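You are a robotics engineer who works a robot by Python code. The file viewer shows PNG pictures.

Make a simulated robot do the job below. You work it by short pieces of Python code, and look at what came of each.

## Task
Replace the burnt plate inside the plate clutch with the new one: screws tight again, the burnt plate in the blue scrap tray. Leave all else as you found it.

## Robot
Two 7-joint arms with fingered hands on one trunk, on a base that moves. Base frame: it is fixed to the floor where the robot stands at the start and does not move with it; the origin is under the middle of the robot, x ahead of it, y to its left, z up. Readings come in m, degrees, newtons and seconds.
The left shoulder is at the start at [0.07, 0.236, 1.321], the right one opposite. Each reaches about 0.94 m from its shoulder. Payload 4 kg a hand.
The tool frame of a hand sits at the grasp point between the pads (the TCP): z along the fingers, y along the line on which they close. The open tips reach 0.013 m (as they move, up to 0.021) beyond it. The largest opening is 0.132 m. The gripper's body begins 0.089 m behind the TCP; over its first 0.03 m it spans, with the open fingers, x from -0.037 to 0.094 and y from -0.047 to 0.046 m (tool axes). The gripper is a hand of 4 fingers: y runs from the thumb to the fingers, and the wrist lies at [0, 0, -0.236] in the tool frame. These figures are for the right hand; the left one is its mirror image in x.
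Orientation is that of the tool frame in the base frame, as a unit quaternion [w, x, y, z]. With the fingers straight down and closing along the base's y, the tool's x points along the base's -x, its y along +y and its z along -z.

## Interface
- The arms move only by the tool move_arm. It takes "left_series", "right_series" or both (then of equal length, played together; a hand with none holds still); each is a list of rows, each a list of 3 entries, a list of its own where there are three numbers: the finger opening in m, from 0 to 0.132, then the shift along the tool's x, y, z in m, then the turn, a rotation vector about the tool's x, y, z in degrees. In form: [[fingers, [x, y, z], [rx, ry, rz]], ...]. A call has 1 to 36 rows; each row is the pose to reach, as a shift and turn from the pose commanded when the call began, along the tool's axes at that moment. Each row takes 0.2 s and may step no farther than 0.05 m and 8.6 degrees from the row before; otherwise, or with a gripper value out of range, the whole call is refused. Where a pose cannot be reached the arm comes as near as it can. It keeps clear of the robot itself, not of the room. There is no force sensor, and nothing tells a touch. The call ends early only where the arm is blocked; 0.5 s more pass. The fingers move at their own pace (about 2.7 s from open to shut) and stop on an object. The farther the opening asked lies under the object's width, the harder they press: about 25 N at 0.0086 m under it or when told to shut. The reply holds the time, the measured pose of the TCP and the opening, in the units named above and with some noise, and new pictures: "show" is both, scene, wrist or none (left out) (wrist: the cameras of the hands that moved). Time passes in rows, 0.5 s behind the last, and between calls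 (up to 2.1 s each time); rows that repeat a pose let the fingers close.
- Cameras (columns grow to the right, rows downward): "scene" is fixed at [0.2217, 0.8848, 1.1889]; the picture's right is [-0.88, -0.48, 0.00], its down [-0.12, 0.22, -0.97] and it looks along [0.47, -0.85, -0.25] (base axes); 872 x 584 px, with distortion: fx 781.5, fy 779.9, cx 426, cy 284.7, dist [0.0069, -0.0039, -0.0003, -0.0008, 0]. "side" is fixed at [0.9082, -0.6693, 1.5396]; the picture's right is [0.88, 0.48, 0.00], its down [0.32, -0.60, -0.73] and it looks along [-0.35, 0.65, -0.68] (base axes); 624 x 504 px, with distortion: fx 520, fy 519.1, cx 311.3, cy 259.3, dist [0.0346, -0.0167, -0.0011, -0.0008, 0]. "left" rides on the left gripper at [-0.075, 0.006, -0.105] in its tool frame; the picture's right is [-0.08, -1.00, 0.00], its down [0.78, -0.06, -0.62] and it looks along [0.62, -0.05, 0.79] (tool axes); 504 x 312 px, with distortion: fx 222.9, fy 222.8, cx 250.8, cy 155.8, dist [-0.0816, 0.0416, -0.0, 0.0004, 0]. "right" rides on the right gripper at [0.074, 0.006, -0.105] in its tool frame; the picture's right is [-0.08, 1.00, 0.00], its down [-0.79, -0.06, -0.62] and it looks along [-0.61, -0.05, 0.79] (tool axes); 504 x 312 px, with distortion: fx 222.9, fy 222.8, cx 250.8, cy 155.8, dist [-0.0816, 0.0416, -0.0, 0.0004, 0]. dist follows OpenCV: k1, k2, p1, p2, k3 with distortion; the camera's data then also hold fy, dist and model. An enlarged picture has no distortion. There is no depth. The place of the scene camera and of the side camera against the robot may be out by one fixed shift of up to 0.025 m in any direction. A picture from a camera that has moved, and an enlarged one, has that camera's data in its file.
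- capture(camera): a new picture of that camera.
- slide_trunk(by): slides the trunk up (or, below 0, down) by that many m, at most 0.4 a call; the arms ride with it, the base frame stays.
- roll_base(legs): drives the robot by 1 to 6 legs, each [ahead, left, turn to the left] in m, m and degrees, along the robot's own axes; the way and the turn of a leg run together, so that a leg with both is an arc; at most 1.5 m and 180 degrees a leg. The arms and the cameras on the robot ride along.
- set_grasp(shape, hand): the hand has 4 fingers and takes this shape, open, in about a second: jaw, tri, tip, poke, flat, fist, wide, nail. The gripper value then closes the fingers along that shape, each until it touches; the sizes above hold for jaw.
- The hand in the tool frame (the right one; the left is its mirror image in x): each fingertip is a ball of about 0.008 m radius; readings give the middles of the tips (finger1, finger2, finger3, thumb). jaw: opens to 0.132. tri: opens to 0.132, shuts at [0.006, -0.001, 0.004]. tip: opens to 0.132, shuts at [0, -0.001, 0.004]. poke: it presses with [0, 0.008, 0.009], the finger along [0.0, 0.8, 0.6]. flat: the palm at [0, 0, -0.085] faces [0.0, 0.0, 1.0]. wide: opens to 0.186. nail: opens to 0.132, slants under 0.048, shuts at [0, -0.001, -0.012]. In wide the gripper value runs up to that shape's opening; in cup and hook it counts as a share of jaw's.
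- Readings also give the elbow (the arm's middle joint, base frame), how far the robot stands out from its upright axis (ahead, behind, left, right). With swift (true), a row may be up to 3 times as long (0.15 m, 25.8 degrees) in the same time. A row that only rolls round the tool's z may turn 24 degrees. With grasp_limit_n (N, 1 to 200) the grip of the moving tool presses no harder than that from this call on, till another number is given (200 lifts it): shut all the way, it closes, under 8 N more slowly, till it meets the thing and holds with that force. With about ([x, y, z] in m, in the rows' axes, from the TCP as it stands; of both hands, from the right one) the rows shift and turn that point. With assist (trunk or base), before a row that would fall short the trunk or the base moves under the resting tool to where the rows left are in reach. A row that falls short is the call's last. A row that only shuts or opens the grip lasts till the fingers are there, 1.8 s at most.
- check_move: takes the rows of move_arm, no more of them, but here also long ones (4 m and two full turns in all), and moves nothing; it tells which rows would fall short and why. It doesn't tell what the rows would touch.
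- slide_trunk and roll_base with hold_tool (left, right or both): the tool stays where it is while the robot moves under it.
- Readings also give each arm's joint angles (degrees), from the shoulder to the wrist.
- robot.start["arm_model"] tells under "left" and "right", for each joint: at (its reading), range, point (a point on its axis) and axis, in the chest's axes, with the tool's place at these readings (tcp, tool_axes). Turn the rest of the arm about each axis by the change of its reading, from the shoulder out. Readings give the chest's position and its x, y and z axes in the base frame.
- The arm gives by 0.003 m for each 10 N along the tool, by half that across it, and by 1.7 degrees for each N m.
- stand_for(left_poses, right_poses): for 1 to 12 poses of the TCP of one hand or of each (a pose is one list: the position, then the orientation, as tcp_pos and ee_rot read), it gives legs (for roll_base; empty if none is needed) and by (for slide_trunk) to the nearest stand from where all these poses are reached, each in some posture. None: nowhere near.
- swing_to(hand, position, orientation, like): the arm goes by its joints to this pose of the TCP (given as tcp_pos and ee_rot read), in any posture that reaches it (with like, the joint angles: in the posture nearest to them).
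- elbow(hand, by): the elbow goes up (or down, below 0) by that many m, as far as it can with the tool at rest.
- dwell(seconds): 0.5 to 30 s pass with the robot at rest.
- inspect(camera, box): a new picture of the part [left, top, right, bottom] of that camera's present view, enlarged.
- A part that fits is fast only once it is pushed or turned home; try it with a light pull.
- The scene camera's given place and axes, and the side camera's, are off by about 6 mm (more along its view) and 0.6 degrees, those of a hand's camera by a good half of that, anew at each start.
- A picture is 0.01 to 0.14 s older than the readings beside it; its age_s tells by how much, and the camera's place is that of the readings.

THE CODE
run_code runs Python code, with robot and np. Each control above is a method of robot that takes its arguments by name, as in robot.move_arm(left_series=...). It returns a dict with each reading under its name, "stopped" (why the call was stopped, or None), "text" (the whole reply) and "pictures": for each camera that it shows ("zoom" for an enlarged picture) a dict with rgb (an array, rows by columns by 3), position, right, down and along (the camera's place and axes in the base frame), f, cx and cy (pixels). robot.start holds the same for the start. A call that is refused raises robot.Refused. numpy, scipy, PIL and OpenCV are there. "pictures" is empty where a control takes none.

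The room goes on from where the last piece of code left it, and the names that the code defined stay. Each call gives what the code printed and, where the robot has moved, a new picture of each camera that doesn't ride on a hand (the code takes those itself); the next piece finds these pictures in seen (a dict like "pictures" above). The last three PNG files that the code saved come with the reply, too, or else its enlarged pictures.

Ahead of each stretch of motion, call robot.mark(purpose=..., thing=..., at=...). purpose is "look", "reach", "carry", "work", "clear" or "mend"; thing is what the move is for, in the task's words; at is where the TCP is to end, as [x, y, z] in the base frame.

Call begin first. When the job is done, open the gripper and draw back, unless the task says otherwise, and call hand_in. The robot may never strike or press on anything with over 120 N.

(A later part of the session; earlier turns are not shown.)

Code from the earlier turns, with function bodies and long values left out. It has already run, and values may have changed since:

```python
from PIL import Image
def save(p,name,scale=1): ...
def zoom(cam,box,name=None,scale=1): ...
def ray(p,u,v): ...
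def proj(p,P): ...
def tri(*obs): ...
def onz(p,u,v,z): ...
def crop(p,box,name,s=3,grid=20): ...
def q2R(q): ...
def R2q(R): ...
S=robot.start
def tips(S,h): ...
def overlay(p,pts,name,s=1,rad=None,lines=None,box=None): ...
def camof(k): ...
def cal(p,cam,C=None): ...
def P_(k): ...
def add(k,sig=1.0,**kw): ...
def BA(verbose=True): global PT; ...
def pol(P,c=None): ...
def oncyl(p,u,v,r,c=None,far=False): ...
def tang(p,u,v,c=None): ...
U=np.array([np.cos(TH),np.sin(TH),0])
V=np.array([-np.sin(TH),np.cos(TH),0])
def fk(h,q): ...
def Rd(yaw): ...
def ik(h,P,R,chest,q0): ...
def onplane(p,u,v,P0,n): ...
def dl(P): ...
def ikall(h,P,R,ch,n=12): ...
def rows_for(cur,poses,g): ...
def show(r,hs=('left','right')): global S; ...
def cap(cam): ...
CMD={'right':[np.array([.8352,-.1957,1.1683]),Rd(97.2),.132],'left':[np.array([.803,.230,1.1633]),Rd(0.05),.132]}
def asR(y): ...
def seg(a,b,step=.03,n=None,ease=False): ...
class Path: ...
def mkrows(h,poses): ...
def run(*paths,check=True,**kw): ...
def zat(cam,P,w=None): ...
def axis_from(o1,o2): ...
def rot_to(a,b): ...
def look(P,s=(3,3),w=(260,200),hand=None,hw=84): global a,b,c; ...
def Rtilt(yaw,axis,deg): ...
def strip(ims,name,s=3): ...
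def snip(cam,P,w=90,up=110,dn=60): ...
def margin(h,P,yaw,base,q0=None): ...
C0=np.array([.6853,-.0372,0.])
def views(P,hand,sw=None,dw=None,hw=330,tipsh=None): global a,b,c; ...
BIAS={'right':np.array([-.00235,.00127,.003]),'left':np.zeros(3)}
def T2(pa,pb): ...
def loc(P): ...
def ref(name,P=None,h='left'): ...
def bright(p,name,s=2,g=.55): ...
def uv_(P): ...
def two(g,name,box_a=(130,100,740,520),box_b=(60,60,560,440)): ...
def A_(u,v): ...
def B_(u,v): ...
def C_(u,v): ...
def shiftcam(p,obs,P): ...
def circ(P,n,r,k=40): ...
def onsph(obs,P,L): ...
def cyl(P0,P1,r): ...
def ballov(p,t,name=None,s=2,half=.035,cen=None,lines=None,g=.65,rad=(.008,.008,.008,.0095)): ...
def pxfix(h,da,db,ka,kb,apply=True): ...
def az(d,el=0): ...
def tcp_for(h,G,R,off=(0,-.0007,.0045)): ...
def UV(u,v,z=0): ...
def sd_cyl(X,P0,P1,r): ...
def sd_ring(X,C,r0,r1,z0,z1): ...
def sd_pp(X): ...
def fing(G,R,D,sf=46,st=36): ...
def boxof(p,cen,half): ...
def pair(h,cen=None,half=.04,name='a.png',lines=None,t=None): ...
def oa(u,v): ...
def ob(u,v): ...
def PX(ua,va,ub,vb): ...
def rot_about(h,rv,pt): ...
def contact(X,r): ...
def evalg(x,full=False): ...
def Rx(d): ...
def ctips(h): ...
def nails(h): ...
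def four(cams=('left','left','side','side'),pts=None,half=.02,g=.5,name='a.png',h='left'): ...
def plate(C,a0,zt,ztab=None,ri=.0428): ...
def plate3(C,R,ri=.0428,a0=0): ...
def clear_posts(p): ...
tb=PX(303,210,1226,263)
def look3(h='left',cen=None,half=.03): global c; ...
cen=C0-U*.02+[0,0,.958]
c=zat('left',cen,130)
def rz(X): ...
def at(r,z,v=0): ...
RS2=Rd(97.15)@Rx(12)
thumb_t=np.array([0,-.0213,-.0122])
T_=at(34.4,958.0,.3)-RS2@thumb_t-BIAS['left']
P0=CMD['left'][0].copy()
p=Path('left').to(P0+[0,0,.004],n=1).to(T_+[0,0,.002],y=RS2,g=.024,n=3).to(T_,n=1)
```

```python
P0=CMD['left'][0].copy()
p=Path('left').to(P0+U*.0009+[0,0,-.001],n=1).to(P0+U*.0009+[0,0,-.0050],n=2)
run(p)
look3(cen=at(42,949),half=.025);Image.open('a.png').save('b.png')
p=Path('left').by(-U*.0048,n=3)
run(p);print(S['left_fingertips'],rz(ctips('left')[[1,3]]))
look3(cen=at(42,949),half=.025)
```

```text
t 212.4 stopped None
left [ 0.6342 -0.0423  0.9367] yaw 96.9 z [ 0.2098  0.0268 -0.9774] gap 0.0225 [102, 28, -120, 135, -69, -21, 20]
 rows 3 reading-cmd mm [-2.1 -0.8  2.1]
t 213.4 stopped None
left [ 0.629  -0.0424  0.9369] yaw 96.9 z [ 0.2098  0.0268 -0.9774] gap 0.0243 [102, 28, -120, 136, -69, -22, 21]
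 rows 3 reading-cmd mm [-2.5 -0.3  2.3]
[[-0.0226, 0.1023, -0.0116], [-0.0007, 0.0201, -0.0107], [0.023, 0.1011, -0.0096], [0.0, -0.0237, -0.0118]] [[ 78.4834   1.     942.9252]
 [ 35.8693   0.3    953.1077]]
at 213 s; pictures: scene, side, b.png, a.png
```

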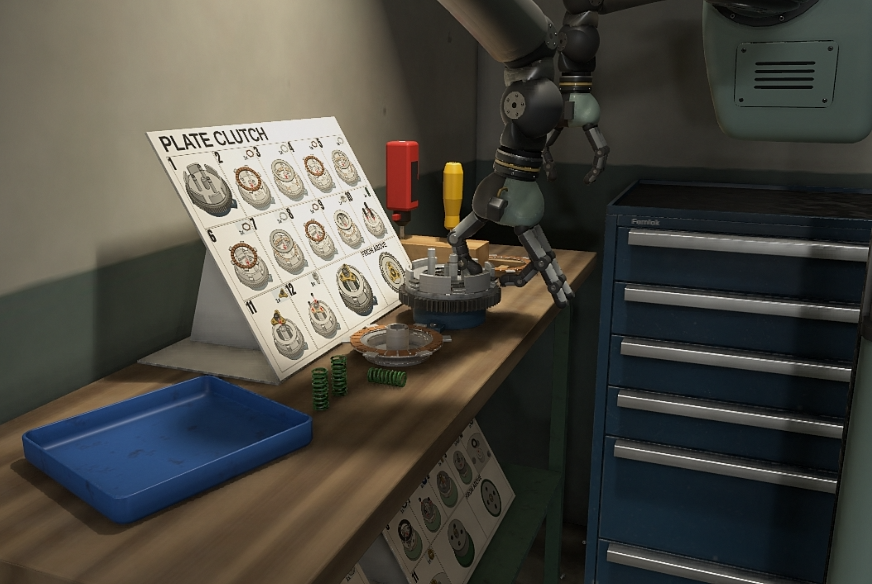

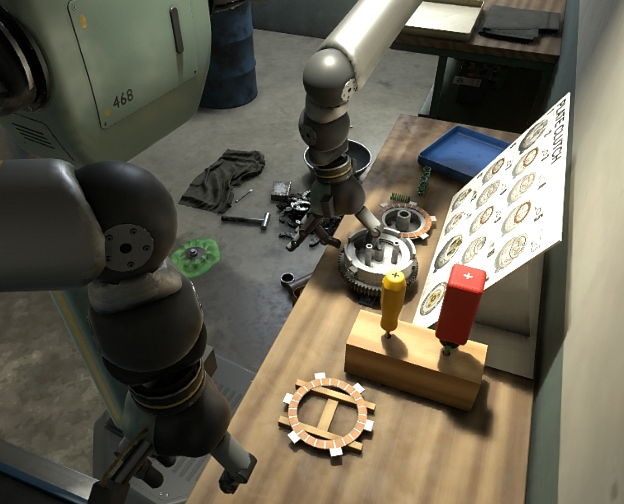

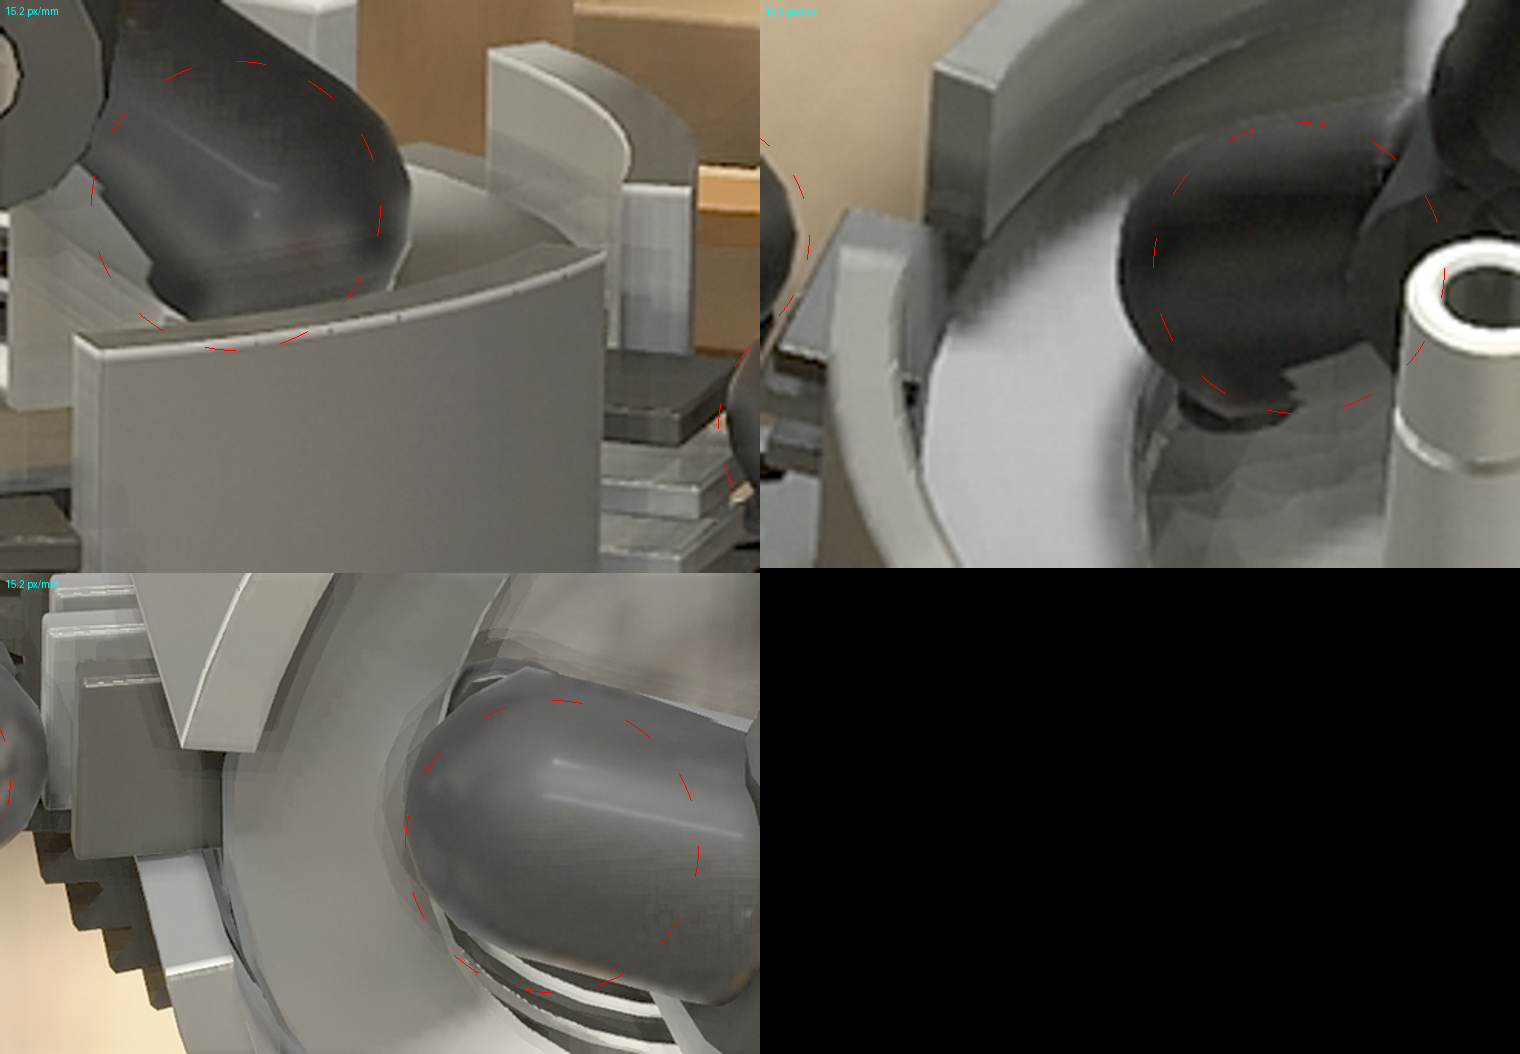

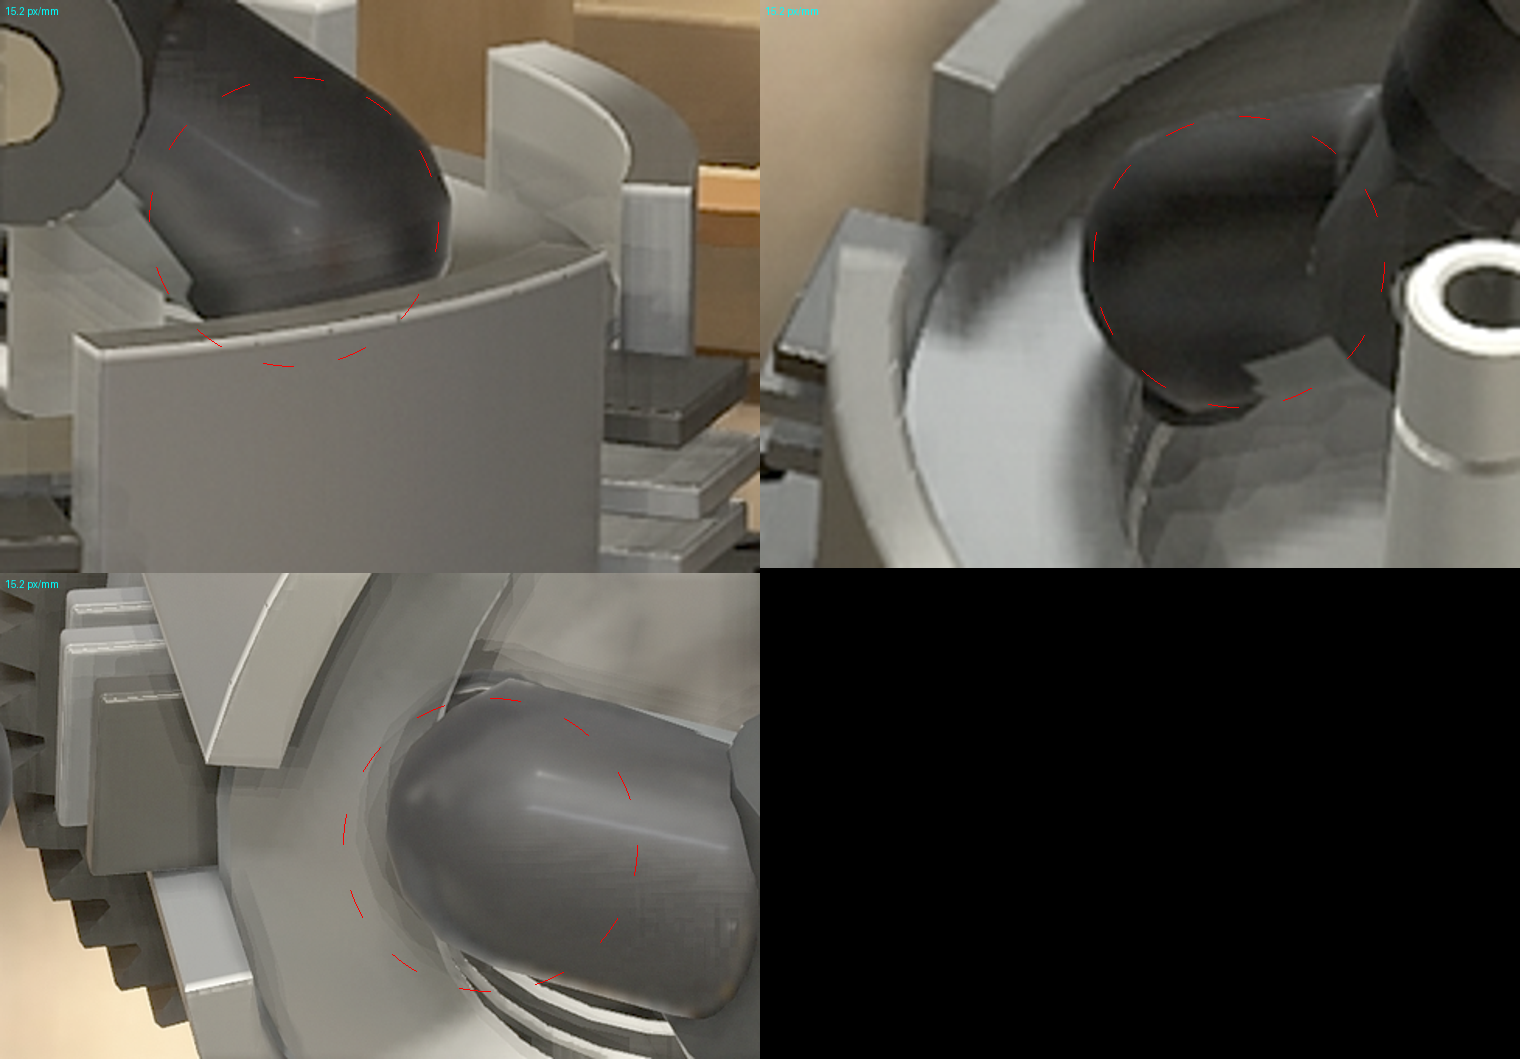

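```python
pv=at(36.7,953.3)
xax=CMD['left'][1][:,0]
Pa,Ra=rot_about('left',xax*np.radians(-8),pv)
Pb,Rb=rot_about('left',xax*np.radians(-14),pv)
p=Path('left').to(Pa+[0,0,.0006]-U*.0004,y=Ra,n=3).to(Pb+[0,0,.0046]-U*.0004,y=Rb,n=3)
run(p);print(S['left_fingertips'],rz(ctips('left')[[1,3]]))
look3(cen=at(52,952),half=.03)
```

```text
t 215.1 stopped None
left [ 0.625  -0.0413  0.9463] yaw 97.1 z [-0.0395 -0.0024 -0.9992] gap 0.0241 [102, 32, -117, 128, -67, -2, 9]
 rows 6 reading-cmd mm [-2.7  1.3  1.8]
[[-0.0226, 0.1023, -0.0116], [-0.0007, 0.0201, -0.0107], [0.0231, 0.1008, -0.0108], [-0.0002, -0.0229, -0.011]] [[ 80.1522   1.     957.9417]
 [ 37.1679   0.5    956.7409]]
at 215 s; pictures: scene, side, a.png
```

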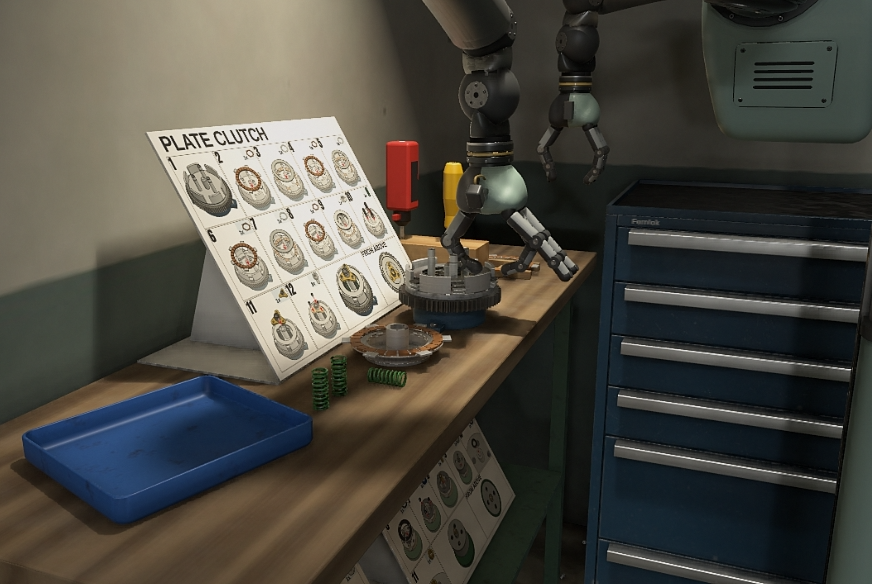

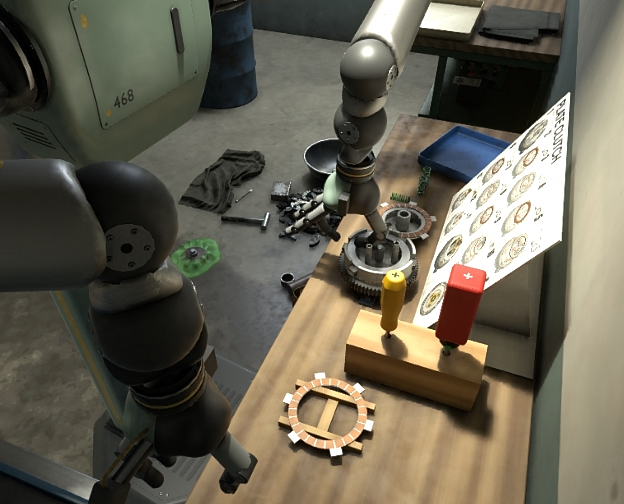

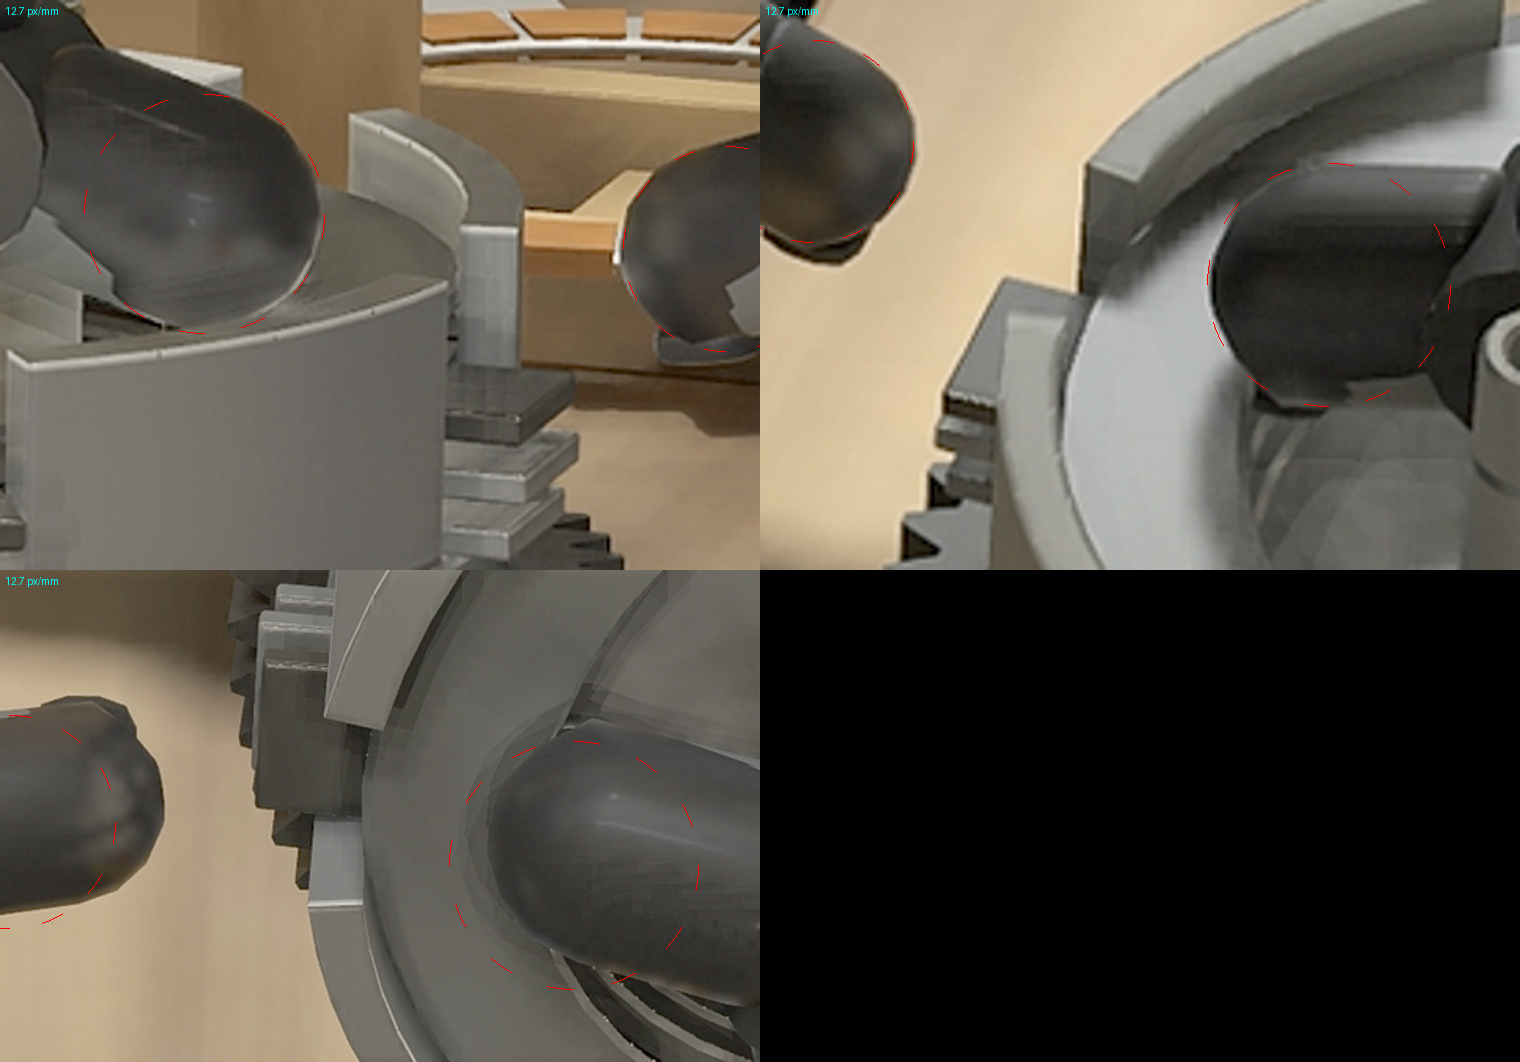

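```python
def ring(C,n,rs=(.0403,.055)): return [circ(np.array(C),n,r_,120) for r_ in rs]
h_=3.6
n_=np.array([0,0,1.])+U*(h_/110)
L=ring(at(1.5,946.1+h_/2,-.6),n_)
a=zat('scene',at(10,950));b=zat('side',at(10,950));overlay(a,[],'a.png',1.7,lines=L);overlay(b,[],'b.png',2.4,lines=L)
```

```text
at 215 s; pictures: a.png, b.png
```

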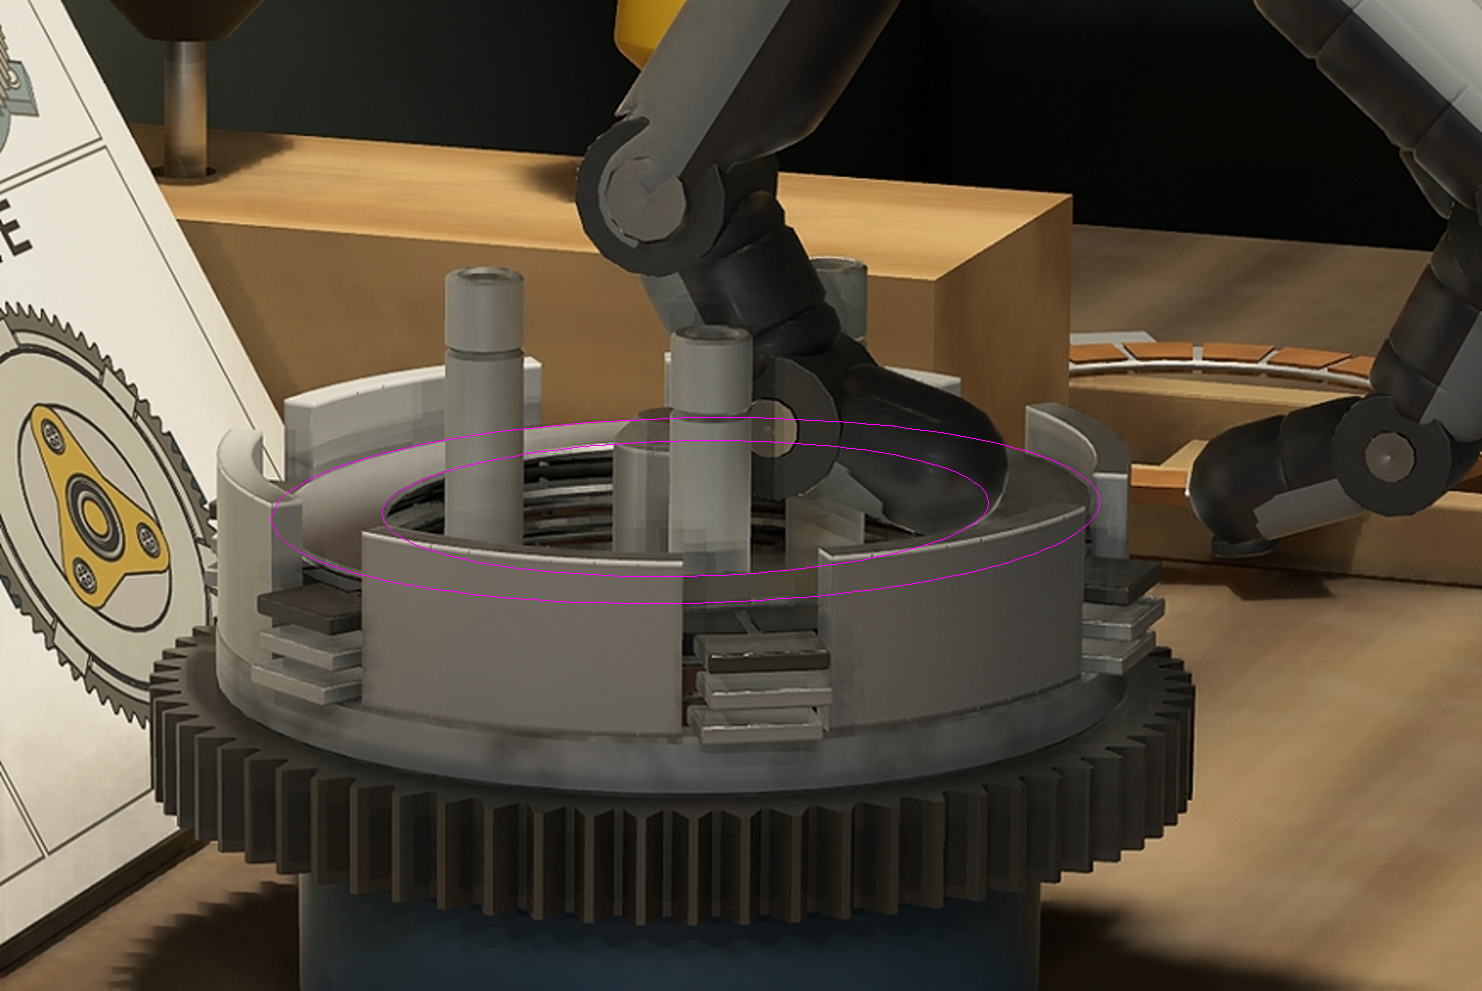

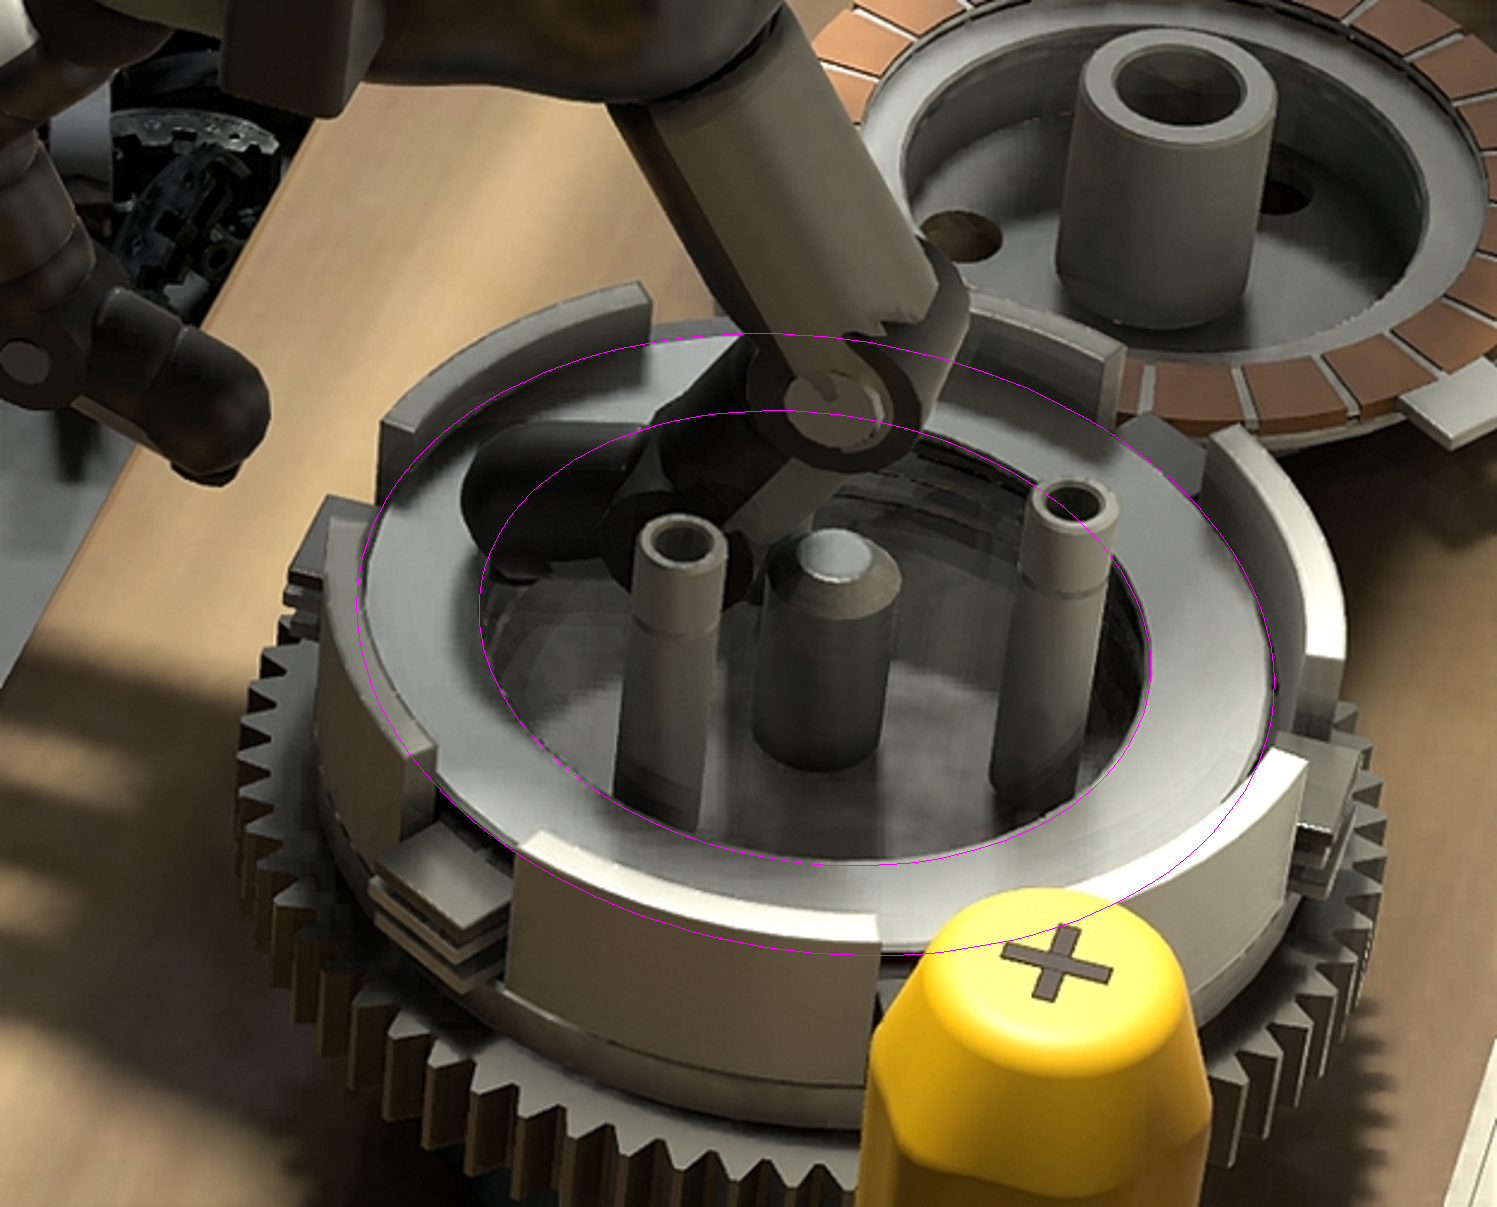

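```python
pv=at(36.9,956.7);xax=CMD['left'][1][:,0]
p=Path('left')
for k,g_ in enumerate((.0205,.017,.0135,.010)):
    Pa,Ra=rot_about('left',xax*np.radians(2.5*(k+1)/4),pv)
    p.to(Pa+U*(.024-g_)*.46+[0,0,.00012*(k+1)]-V*.0001*(k+1),y=Ra,g=g_,n=1)
run(p);print(S['left_fingertips'],rz(ctips('left')[[1,3]]))
look3(cen=at(52,952),half=.03)
```

```text
t 216.4 stopped None
left [ 0.6295 -0.0421  0.9459] yaw 97.1 z [ 0.003  -0.0026 -1.    ] gap 0.0162 [102, 32, -117, 129, -67, -5, 10]
 rows 4 reading-cmd mm [-5.1  0.1  1.9]
[[-0.0228, 0.0959, -0.0069], [0.0002, 0.0136, -0.0137], [0.0228, 0.0981, -0.0095], [0.0005, -0.0185, -0.0134]] [[ 67.2516  -0.3    959.5905]
 [ 35.1502  -0.6    959.5707]]
at 216 s; pictures: scene, side, a.png
```

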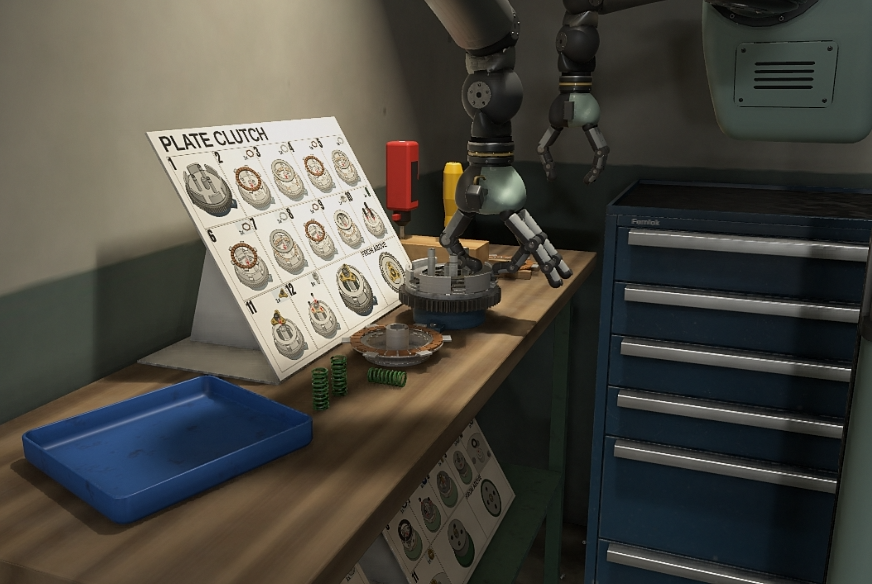

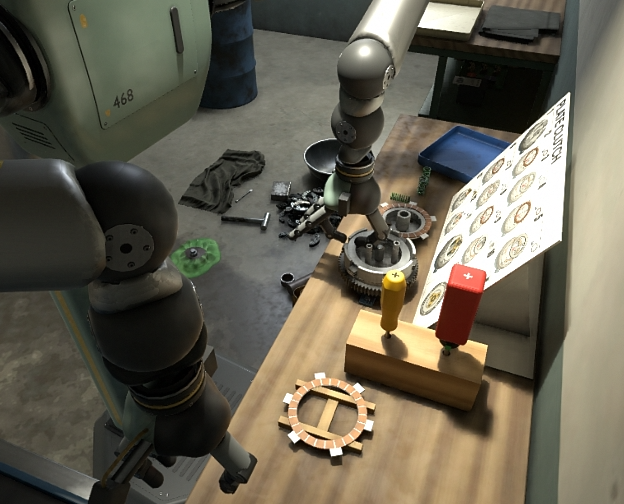

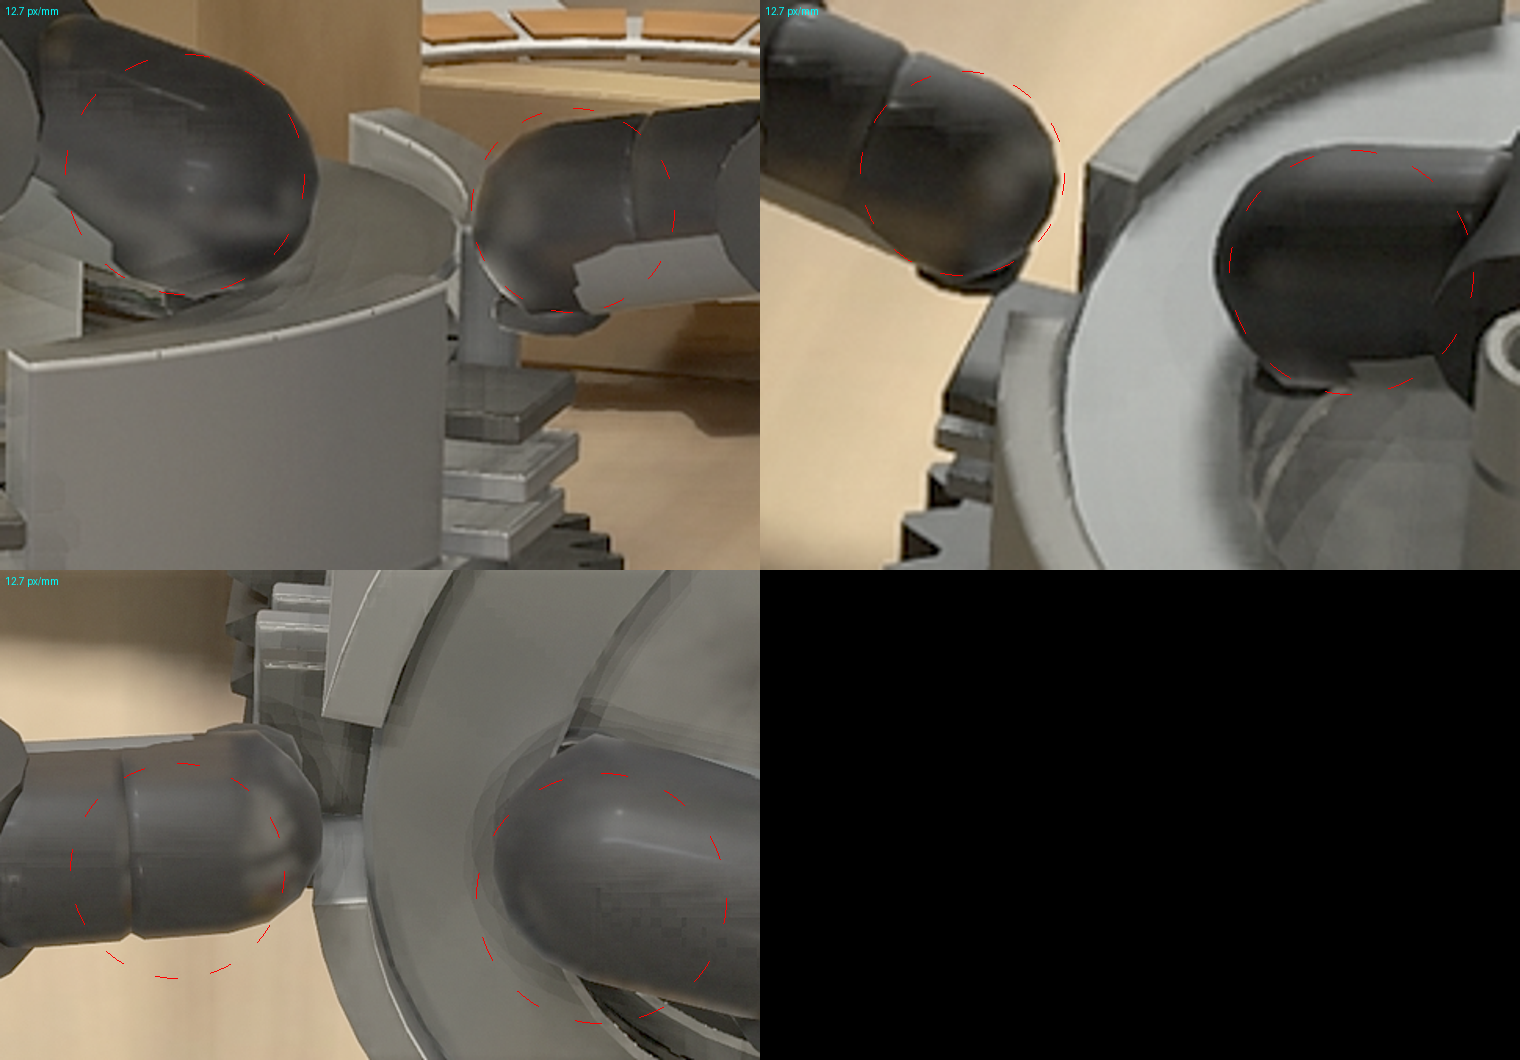

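```python
P0=CMD['left'][0].copy()
p=Path('left').to(P0+U*.0026,g=.0065,n=1).to(P0+U*.0048,g=.003,n=1).wait(2)
run(p,grasp_limit_n=5);print(S['left_fingertips'],rz(ctips('left')[[1,3]]))
look3(cen=at(52,954),half=.03)
```

```text
t 217.7 stopped None
left [ 0.6362 -0.0402  0.9448] yaw 97.1 z [ 0.0043 -0.0012 -1.    ] gap 0.0083 [102, 32, -117, 128, -67, -4, 9]
 rows 4 reading-cmd mm [-3.2  1.4  0.8]
[[-0.0233, 0.0817, 0.0014], [-0.0005, 0.011, -0.0119], [0.0238, 0.0832, 0.0007], [0.0007, -0.0139, -0.0132]] [[ 59.836    0.4    957.8133]
 [ 34.9483  -0.8    959.3305]]
at 218 s; pictures: scene, side, a.png
```

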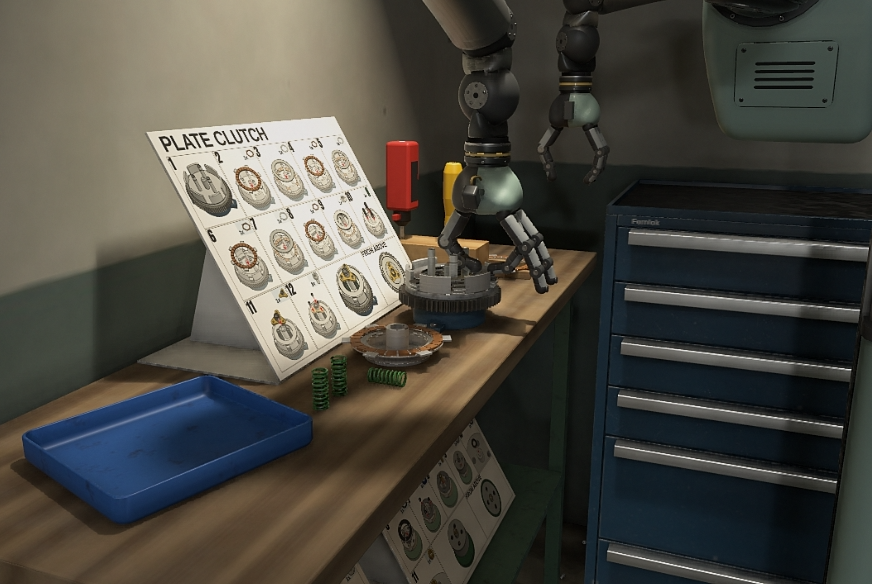

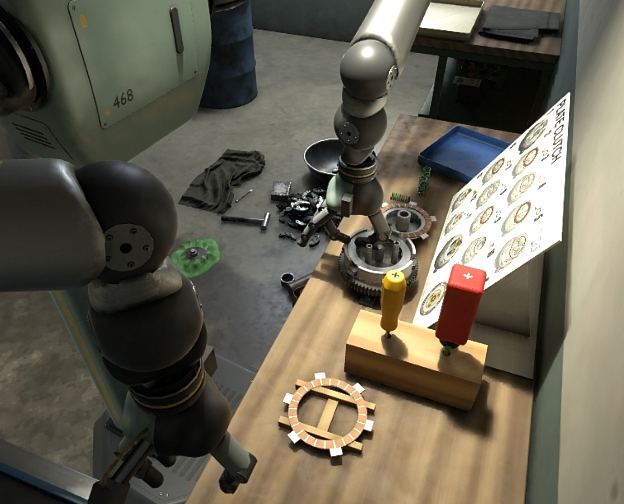

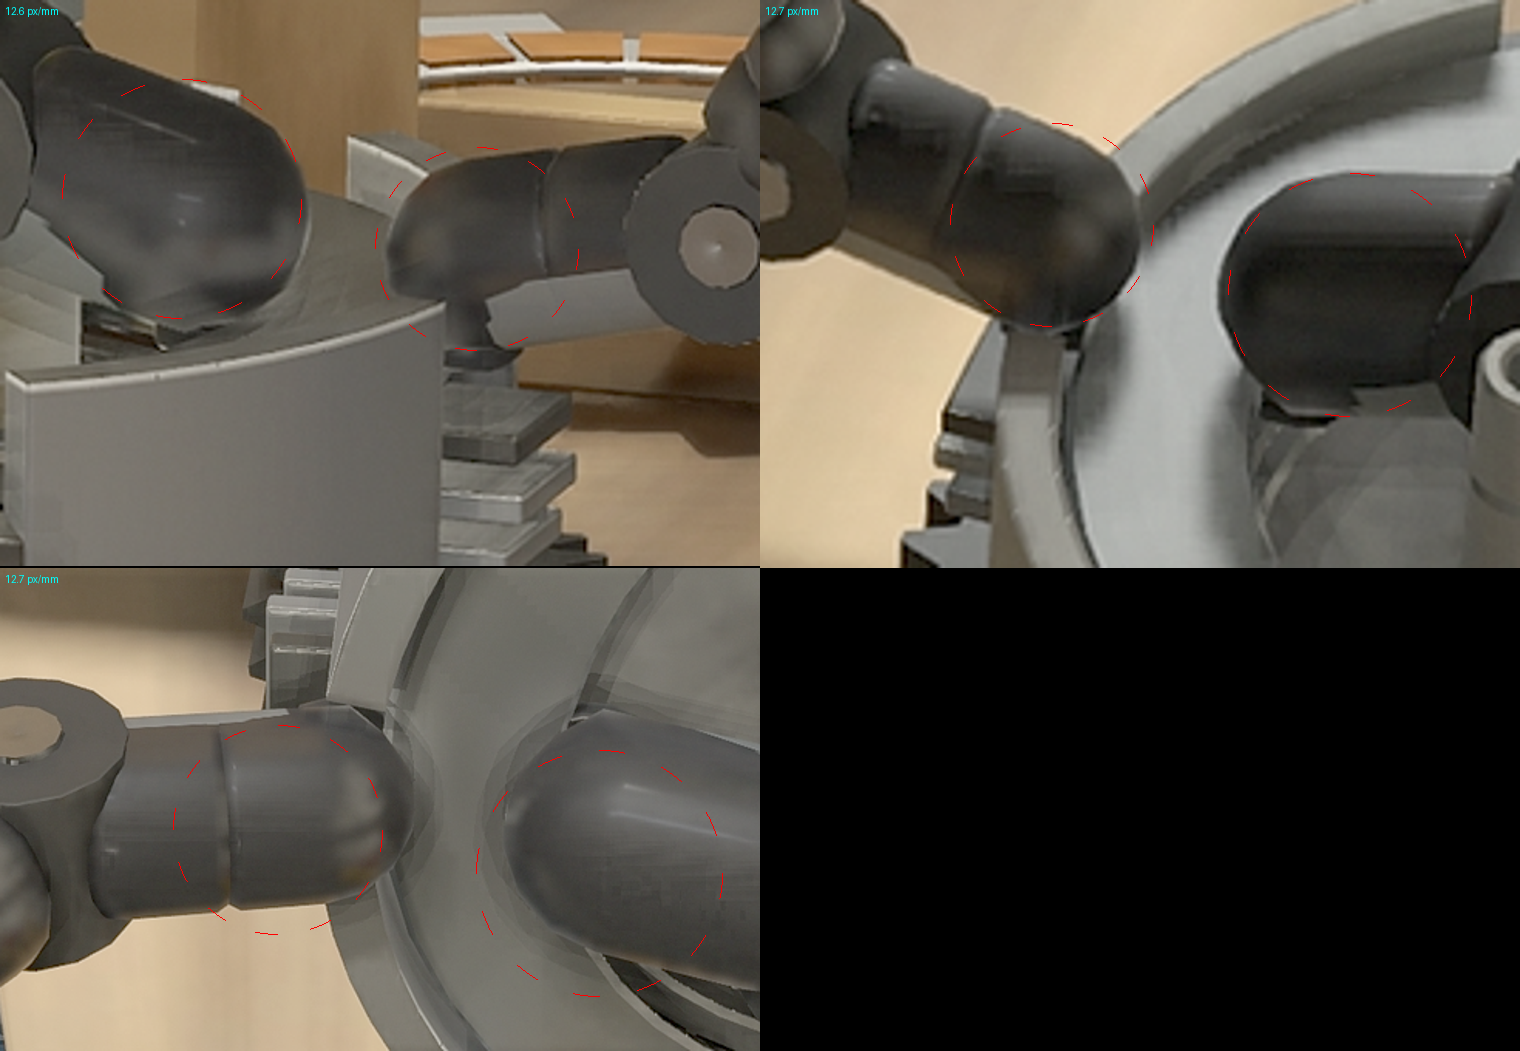

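```python
import inspect as _i
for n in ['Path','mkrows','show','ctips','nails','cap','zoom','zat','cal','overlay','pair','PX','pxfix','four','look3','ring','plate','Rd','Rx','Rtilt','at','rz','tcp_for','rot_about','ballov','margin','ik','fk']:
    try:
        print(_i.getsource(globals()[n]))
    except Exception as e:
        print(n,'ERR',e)
pair('left',cen=np.array([C0[0]-0.025,C0[1],0.955]),half=0.07)
```

```text
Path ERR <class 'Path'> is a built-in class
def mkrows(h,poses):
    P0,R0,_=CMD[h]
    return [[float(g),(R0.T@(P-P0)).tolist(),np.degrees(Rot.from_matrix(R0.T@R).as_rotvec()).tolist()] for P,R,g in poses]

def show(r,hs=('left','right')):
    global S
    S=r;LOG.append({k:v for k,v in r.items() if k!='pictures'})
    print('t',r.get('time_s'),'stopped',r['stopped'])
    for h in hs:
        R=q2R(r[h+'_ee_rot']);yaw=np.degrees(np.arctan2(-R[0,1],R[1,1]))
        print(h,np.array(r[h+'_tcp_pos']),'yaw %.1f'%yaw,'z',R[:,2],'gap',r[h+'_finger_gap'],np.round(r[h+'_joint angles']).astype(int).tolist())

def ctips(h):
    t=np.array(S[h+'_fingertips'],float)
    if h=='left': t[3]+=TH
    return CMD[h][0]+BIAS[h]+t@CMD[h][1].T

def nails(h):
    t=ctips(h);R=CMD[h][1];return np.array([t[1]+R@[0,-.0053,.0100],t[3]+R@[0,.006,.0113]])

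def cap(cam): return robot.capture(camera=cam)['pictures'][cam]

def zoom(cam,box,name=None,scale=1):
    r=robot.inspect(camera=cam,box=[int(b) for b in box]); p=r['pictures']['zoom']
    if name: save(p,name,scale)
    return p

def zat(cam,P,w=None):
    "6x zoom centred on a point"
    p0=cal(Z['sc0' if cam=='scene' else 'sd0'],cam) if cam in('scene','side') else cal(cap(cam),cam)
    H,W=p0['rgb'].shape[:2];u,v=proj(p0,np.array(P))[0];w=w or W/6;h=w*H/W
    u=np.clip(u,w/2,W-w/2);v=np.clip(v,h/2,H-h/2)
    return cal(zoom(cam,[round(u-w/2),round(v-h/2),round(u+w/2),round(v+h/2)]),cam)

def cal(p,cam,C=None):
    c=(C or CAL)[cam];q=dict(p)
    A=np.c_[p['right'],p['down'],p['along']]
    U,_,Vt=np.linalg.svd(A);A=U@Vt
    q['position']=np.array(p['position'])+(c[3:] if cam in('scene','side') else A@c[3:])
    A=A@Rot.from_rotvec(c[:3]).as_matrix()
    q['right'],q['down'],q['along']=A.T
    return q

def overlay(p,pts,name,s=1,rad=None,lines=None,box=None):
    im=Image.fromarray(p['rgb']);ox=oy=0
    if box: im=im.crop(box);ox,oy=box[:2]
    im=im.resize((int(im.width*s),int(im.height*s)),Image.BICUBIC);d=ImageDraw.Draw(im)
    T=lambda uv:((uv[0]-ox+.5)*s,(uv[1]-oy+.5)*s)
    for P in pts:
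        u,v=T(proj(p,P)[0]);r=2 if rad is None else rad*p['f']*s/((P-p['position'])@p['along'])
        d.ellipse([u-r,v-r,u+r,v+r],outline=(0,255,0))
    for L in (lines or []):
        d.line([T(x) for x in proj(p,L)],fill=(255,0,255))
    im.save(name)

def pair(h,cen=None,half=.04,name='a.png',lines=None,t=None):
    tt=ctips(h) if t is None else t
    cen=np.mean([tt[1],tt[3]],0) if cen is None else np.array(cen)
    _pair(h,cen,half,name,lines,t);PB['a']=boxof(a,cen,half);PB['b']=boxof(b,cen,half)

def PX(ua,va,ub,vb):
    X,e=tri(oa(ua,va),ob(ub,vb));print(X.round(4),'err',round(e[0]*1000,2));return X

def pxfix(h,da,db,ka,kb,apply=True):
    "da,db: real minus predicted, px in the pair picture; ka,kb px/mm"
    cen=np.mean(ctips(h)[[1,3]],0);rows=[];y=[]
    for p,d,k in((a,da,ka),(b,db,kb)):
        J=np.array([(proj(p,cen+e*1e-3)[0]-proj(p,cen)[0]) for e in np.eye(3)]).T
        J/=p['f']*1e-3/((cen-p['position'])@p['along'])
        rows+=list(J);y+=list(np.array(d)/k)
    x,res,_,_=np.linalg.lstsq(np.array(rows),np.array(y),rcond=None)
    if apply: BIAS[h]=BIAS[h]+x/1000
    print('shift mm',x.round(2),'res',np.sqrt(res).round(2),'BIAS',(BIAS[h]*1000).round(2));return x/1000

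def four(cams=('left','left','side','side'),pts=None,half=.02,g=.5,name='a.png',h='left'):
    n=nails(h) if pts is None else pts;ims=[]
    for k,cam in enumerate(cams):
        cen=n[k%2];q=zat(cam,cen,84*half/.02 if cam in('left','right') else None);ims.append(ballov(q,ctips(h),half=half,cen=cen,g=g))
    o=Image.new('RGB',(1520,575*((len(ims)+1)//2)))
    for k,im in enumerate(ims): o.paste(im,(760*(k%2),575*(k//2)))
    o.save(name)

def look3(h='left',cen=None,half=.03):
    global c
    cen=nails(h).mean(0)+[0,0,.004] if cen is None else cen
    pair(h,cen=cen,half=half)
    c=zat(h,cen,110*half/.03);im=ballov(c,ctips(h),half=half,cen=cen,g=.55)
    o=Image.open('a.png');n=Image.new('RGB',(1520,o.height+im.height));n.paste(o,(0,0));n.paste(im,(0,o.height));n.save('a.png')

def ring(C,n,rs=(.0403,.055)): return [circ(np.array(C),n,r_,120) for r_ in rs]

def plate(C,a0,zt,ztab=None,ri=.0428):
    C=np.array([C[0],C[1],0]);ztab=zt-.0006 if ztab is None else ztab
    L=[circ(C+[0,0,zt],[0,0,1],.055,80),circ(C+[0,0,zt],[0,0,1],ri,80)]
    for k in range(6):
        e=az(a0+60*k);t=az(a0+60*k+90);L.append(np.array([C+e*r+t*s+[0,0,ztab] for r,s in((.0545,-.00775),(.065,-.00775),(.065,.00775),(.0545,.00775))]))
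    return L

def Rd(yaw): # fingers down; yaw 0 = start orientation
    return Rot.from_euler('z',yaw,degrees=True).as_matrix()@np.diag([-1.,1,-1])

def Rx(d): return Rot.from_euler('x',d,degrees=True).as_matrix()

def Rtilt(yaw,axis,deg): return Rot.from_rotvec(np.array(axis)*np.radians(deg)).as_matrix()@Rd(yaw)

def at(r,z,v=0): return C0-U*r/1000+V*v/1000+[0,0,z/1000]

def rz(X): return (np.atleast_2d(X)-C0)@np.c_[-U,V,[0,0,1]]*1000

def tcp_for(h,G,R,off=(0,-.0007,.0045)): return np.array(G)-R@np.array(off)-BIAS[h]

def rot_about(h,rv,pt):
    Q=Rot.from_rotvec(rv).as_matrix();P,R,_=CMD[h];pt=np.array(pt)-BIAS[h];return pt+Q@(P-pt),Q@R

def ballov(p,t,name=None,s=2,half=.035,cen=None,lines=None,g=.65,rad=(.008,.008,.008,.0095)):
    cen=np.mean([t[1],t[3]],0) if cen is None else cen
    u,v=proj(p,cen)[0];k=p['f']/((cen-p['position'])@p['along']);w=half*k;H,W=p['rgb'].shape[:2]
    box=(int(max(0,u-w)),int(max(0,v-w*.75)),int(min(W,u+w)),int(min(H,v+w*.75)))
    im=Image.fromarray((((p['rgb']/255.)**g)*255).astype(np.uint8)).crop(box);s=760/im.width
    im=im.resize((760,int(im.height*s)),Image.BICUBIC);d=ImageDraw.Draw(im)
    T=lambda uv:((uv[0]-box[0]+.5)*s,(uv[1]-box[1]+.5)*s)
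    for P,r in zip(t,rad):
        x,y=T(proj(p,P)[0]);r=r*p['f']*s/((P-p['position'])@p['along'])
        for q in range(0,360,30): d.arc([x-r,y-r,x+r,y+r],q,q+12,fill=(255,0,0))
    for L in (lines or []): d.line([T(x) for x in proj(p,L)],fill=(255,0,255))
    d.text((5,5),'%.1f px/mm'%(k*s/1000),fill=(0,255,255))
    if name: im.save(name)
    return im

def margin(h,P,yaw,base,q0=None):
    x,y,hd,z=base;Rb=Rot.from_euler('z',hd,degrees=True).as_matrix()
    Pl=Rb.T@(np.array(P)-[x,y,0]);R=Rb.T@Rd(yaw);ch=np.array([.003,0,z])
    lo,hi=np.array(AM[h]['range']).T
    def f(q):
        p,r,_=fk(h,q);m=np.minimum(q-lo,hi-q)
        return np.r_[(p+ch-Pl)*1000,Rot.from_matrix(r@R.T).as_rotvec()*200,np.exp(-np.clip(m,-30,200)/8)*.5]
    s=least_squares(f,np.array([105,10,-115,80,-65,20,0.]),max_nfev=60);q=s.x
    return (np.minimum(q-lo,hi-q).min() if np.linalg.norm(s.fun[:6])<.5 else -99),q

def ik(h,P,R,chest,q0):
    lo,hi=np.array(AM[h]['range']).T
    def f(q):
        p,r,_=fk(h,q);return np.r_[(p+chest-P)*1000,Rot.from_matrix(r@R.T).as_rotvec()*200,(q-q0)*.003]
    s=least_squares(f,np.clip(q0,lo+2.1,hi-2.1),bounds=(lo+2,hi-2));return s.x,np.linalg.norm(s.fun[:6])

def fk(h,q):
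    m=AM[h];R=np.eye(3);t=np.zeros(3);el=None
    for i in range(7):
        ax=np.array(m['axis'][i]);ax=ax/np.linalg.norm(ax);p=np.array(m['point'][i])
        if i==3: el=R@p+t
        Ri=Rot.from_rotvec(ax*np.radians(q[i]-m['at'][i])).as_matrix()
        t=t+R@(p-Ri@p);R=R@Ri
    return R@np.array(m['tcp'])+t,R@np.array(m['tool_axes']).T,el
at 218 s; pictures: a.png
```

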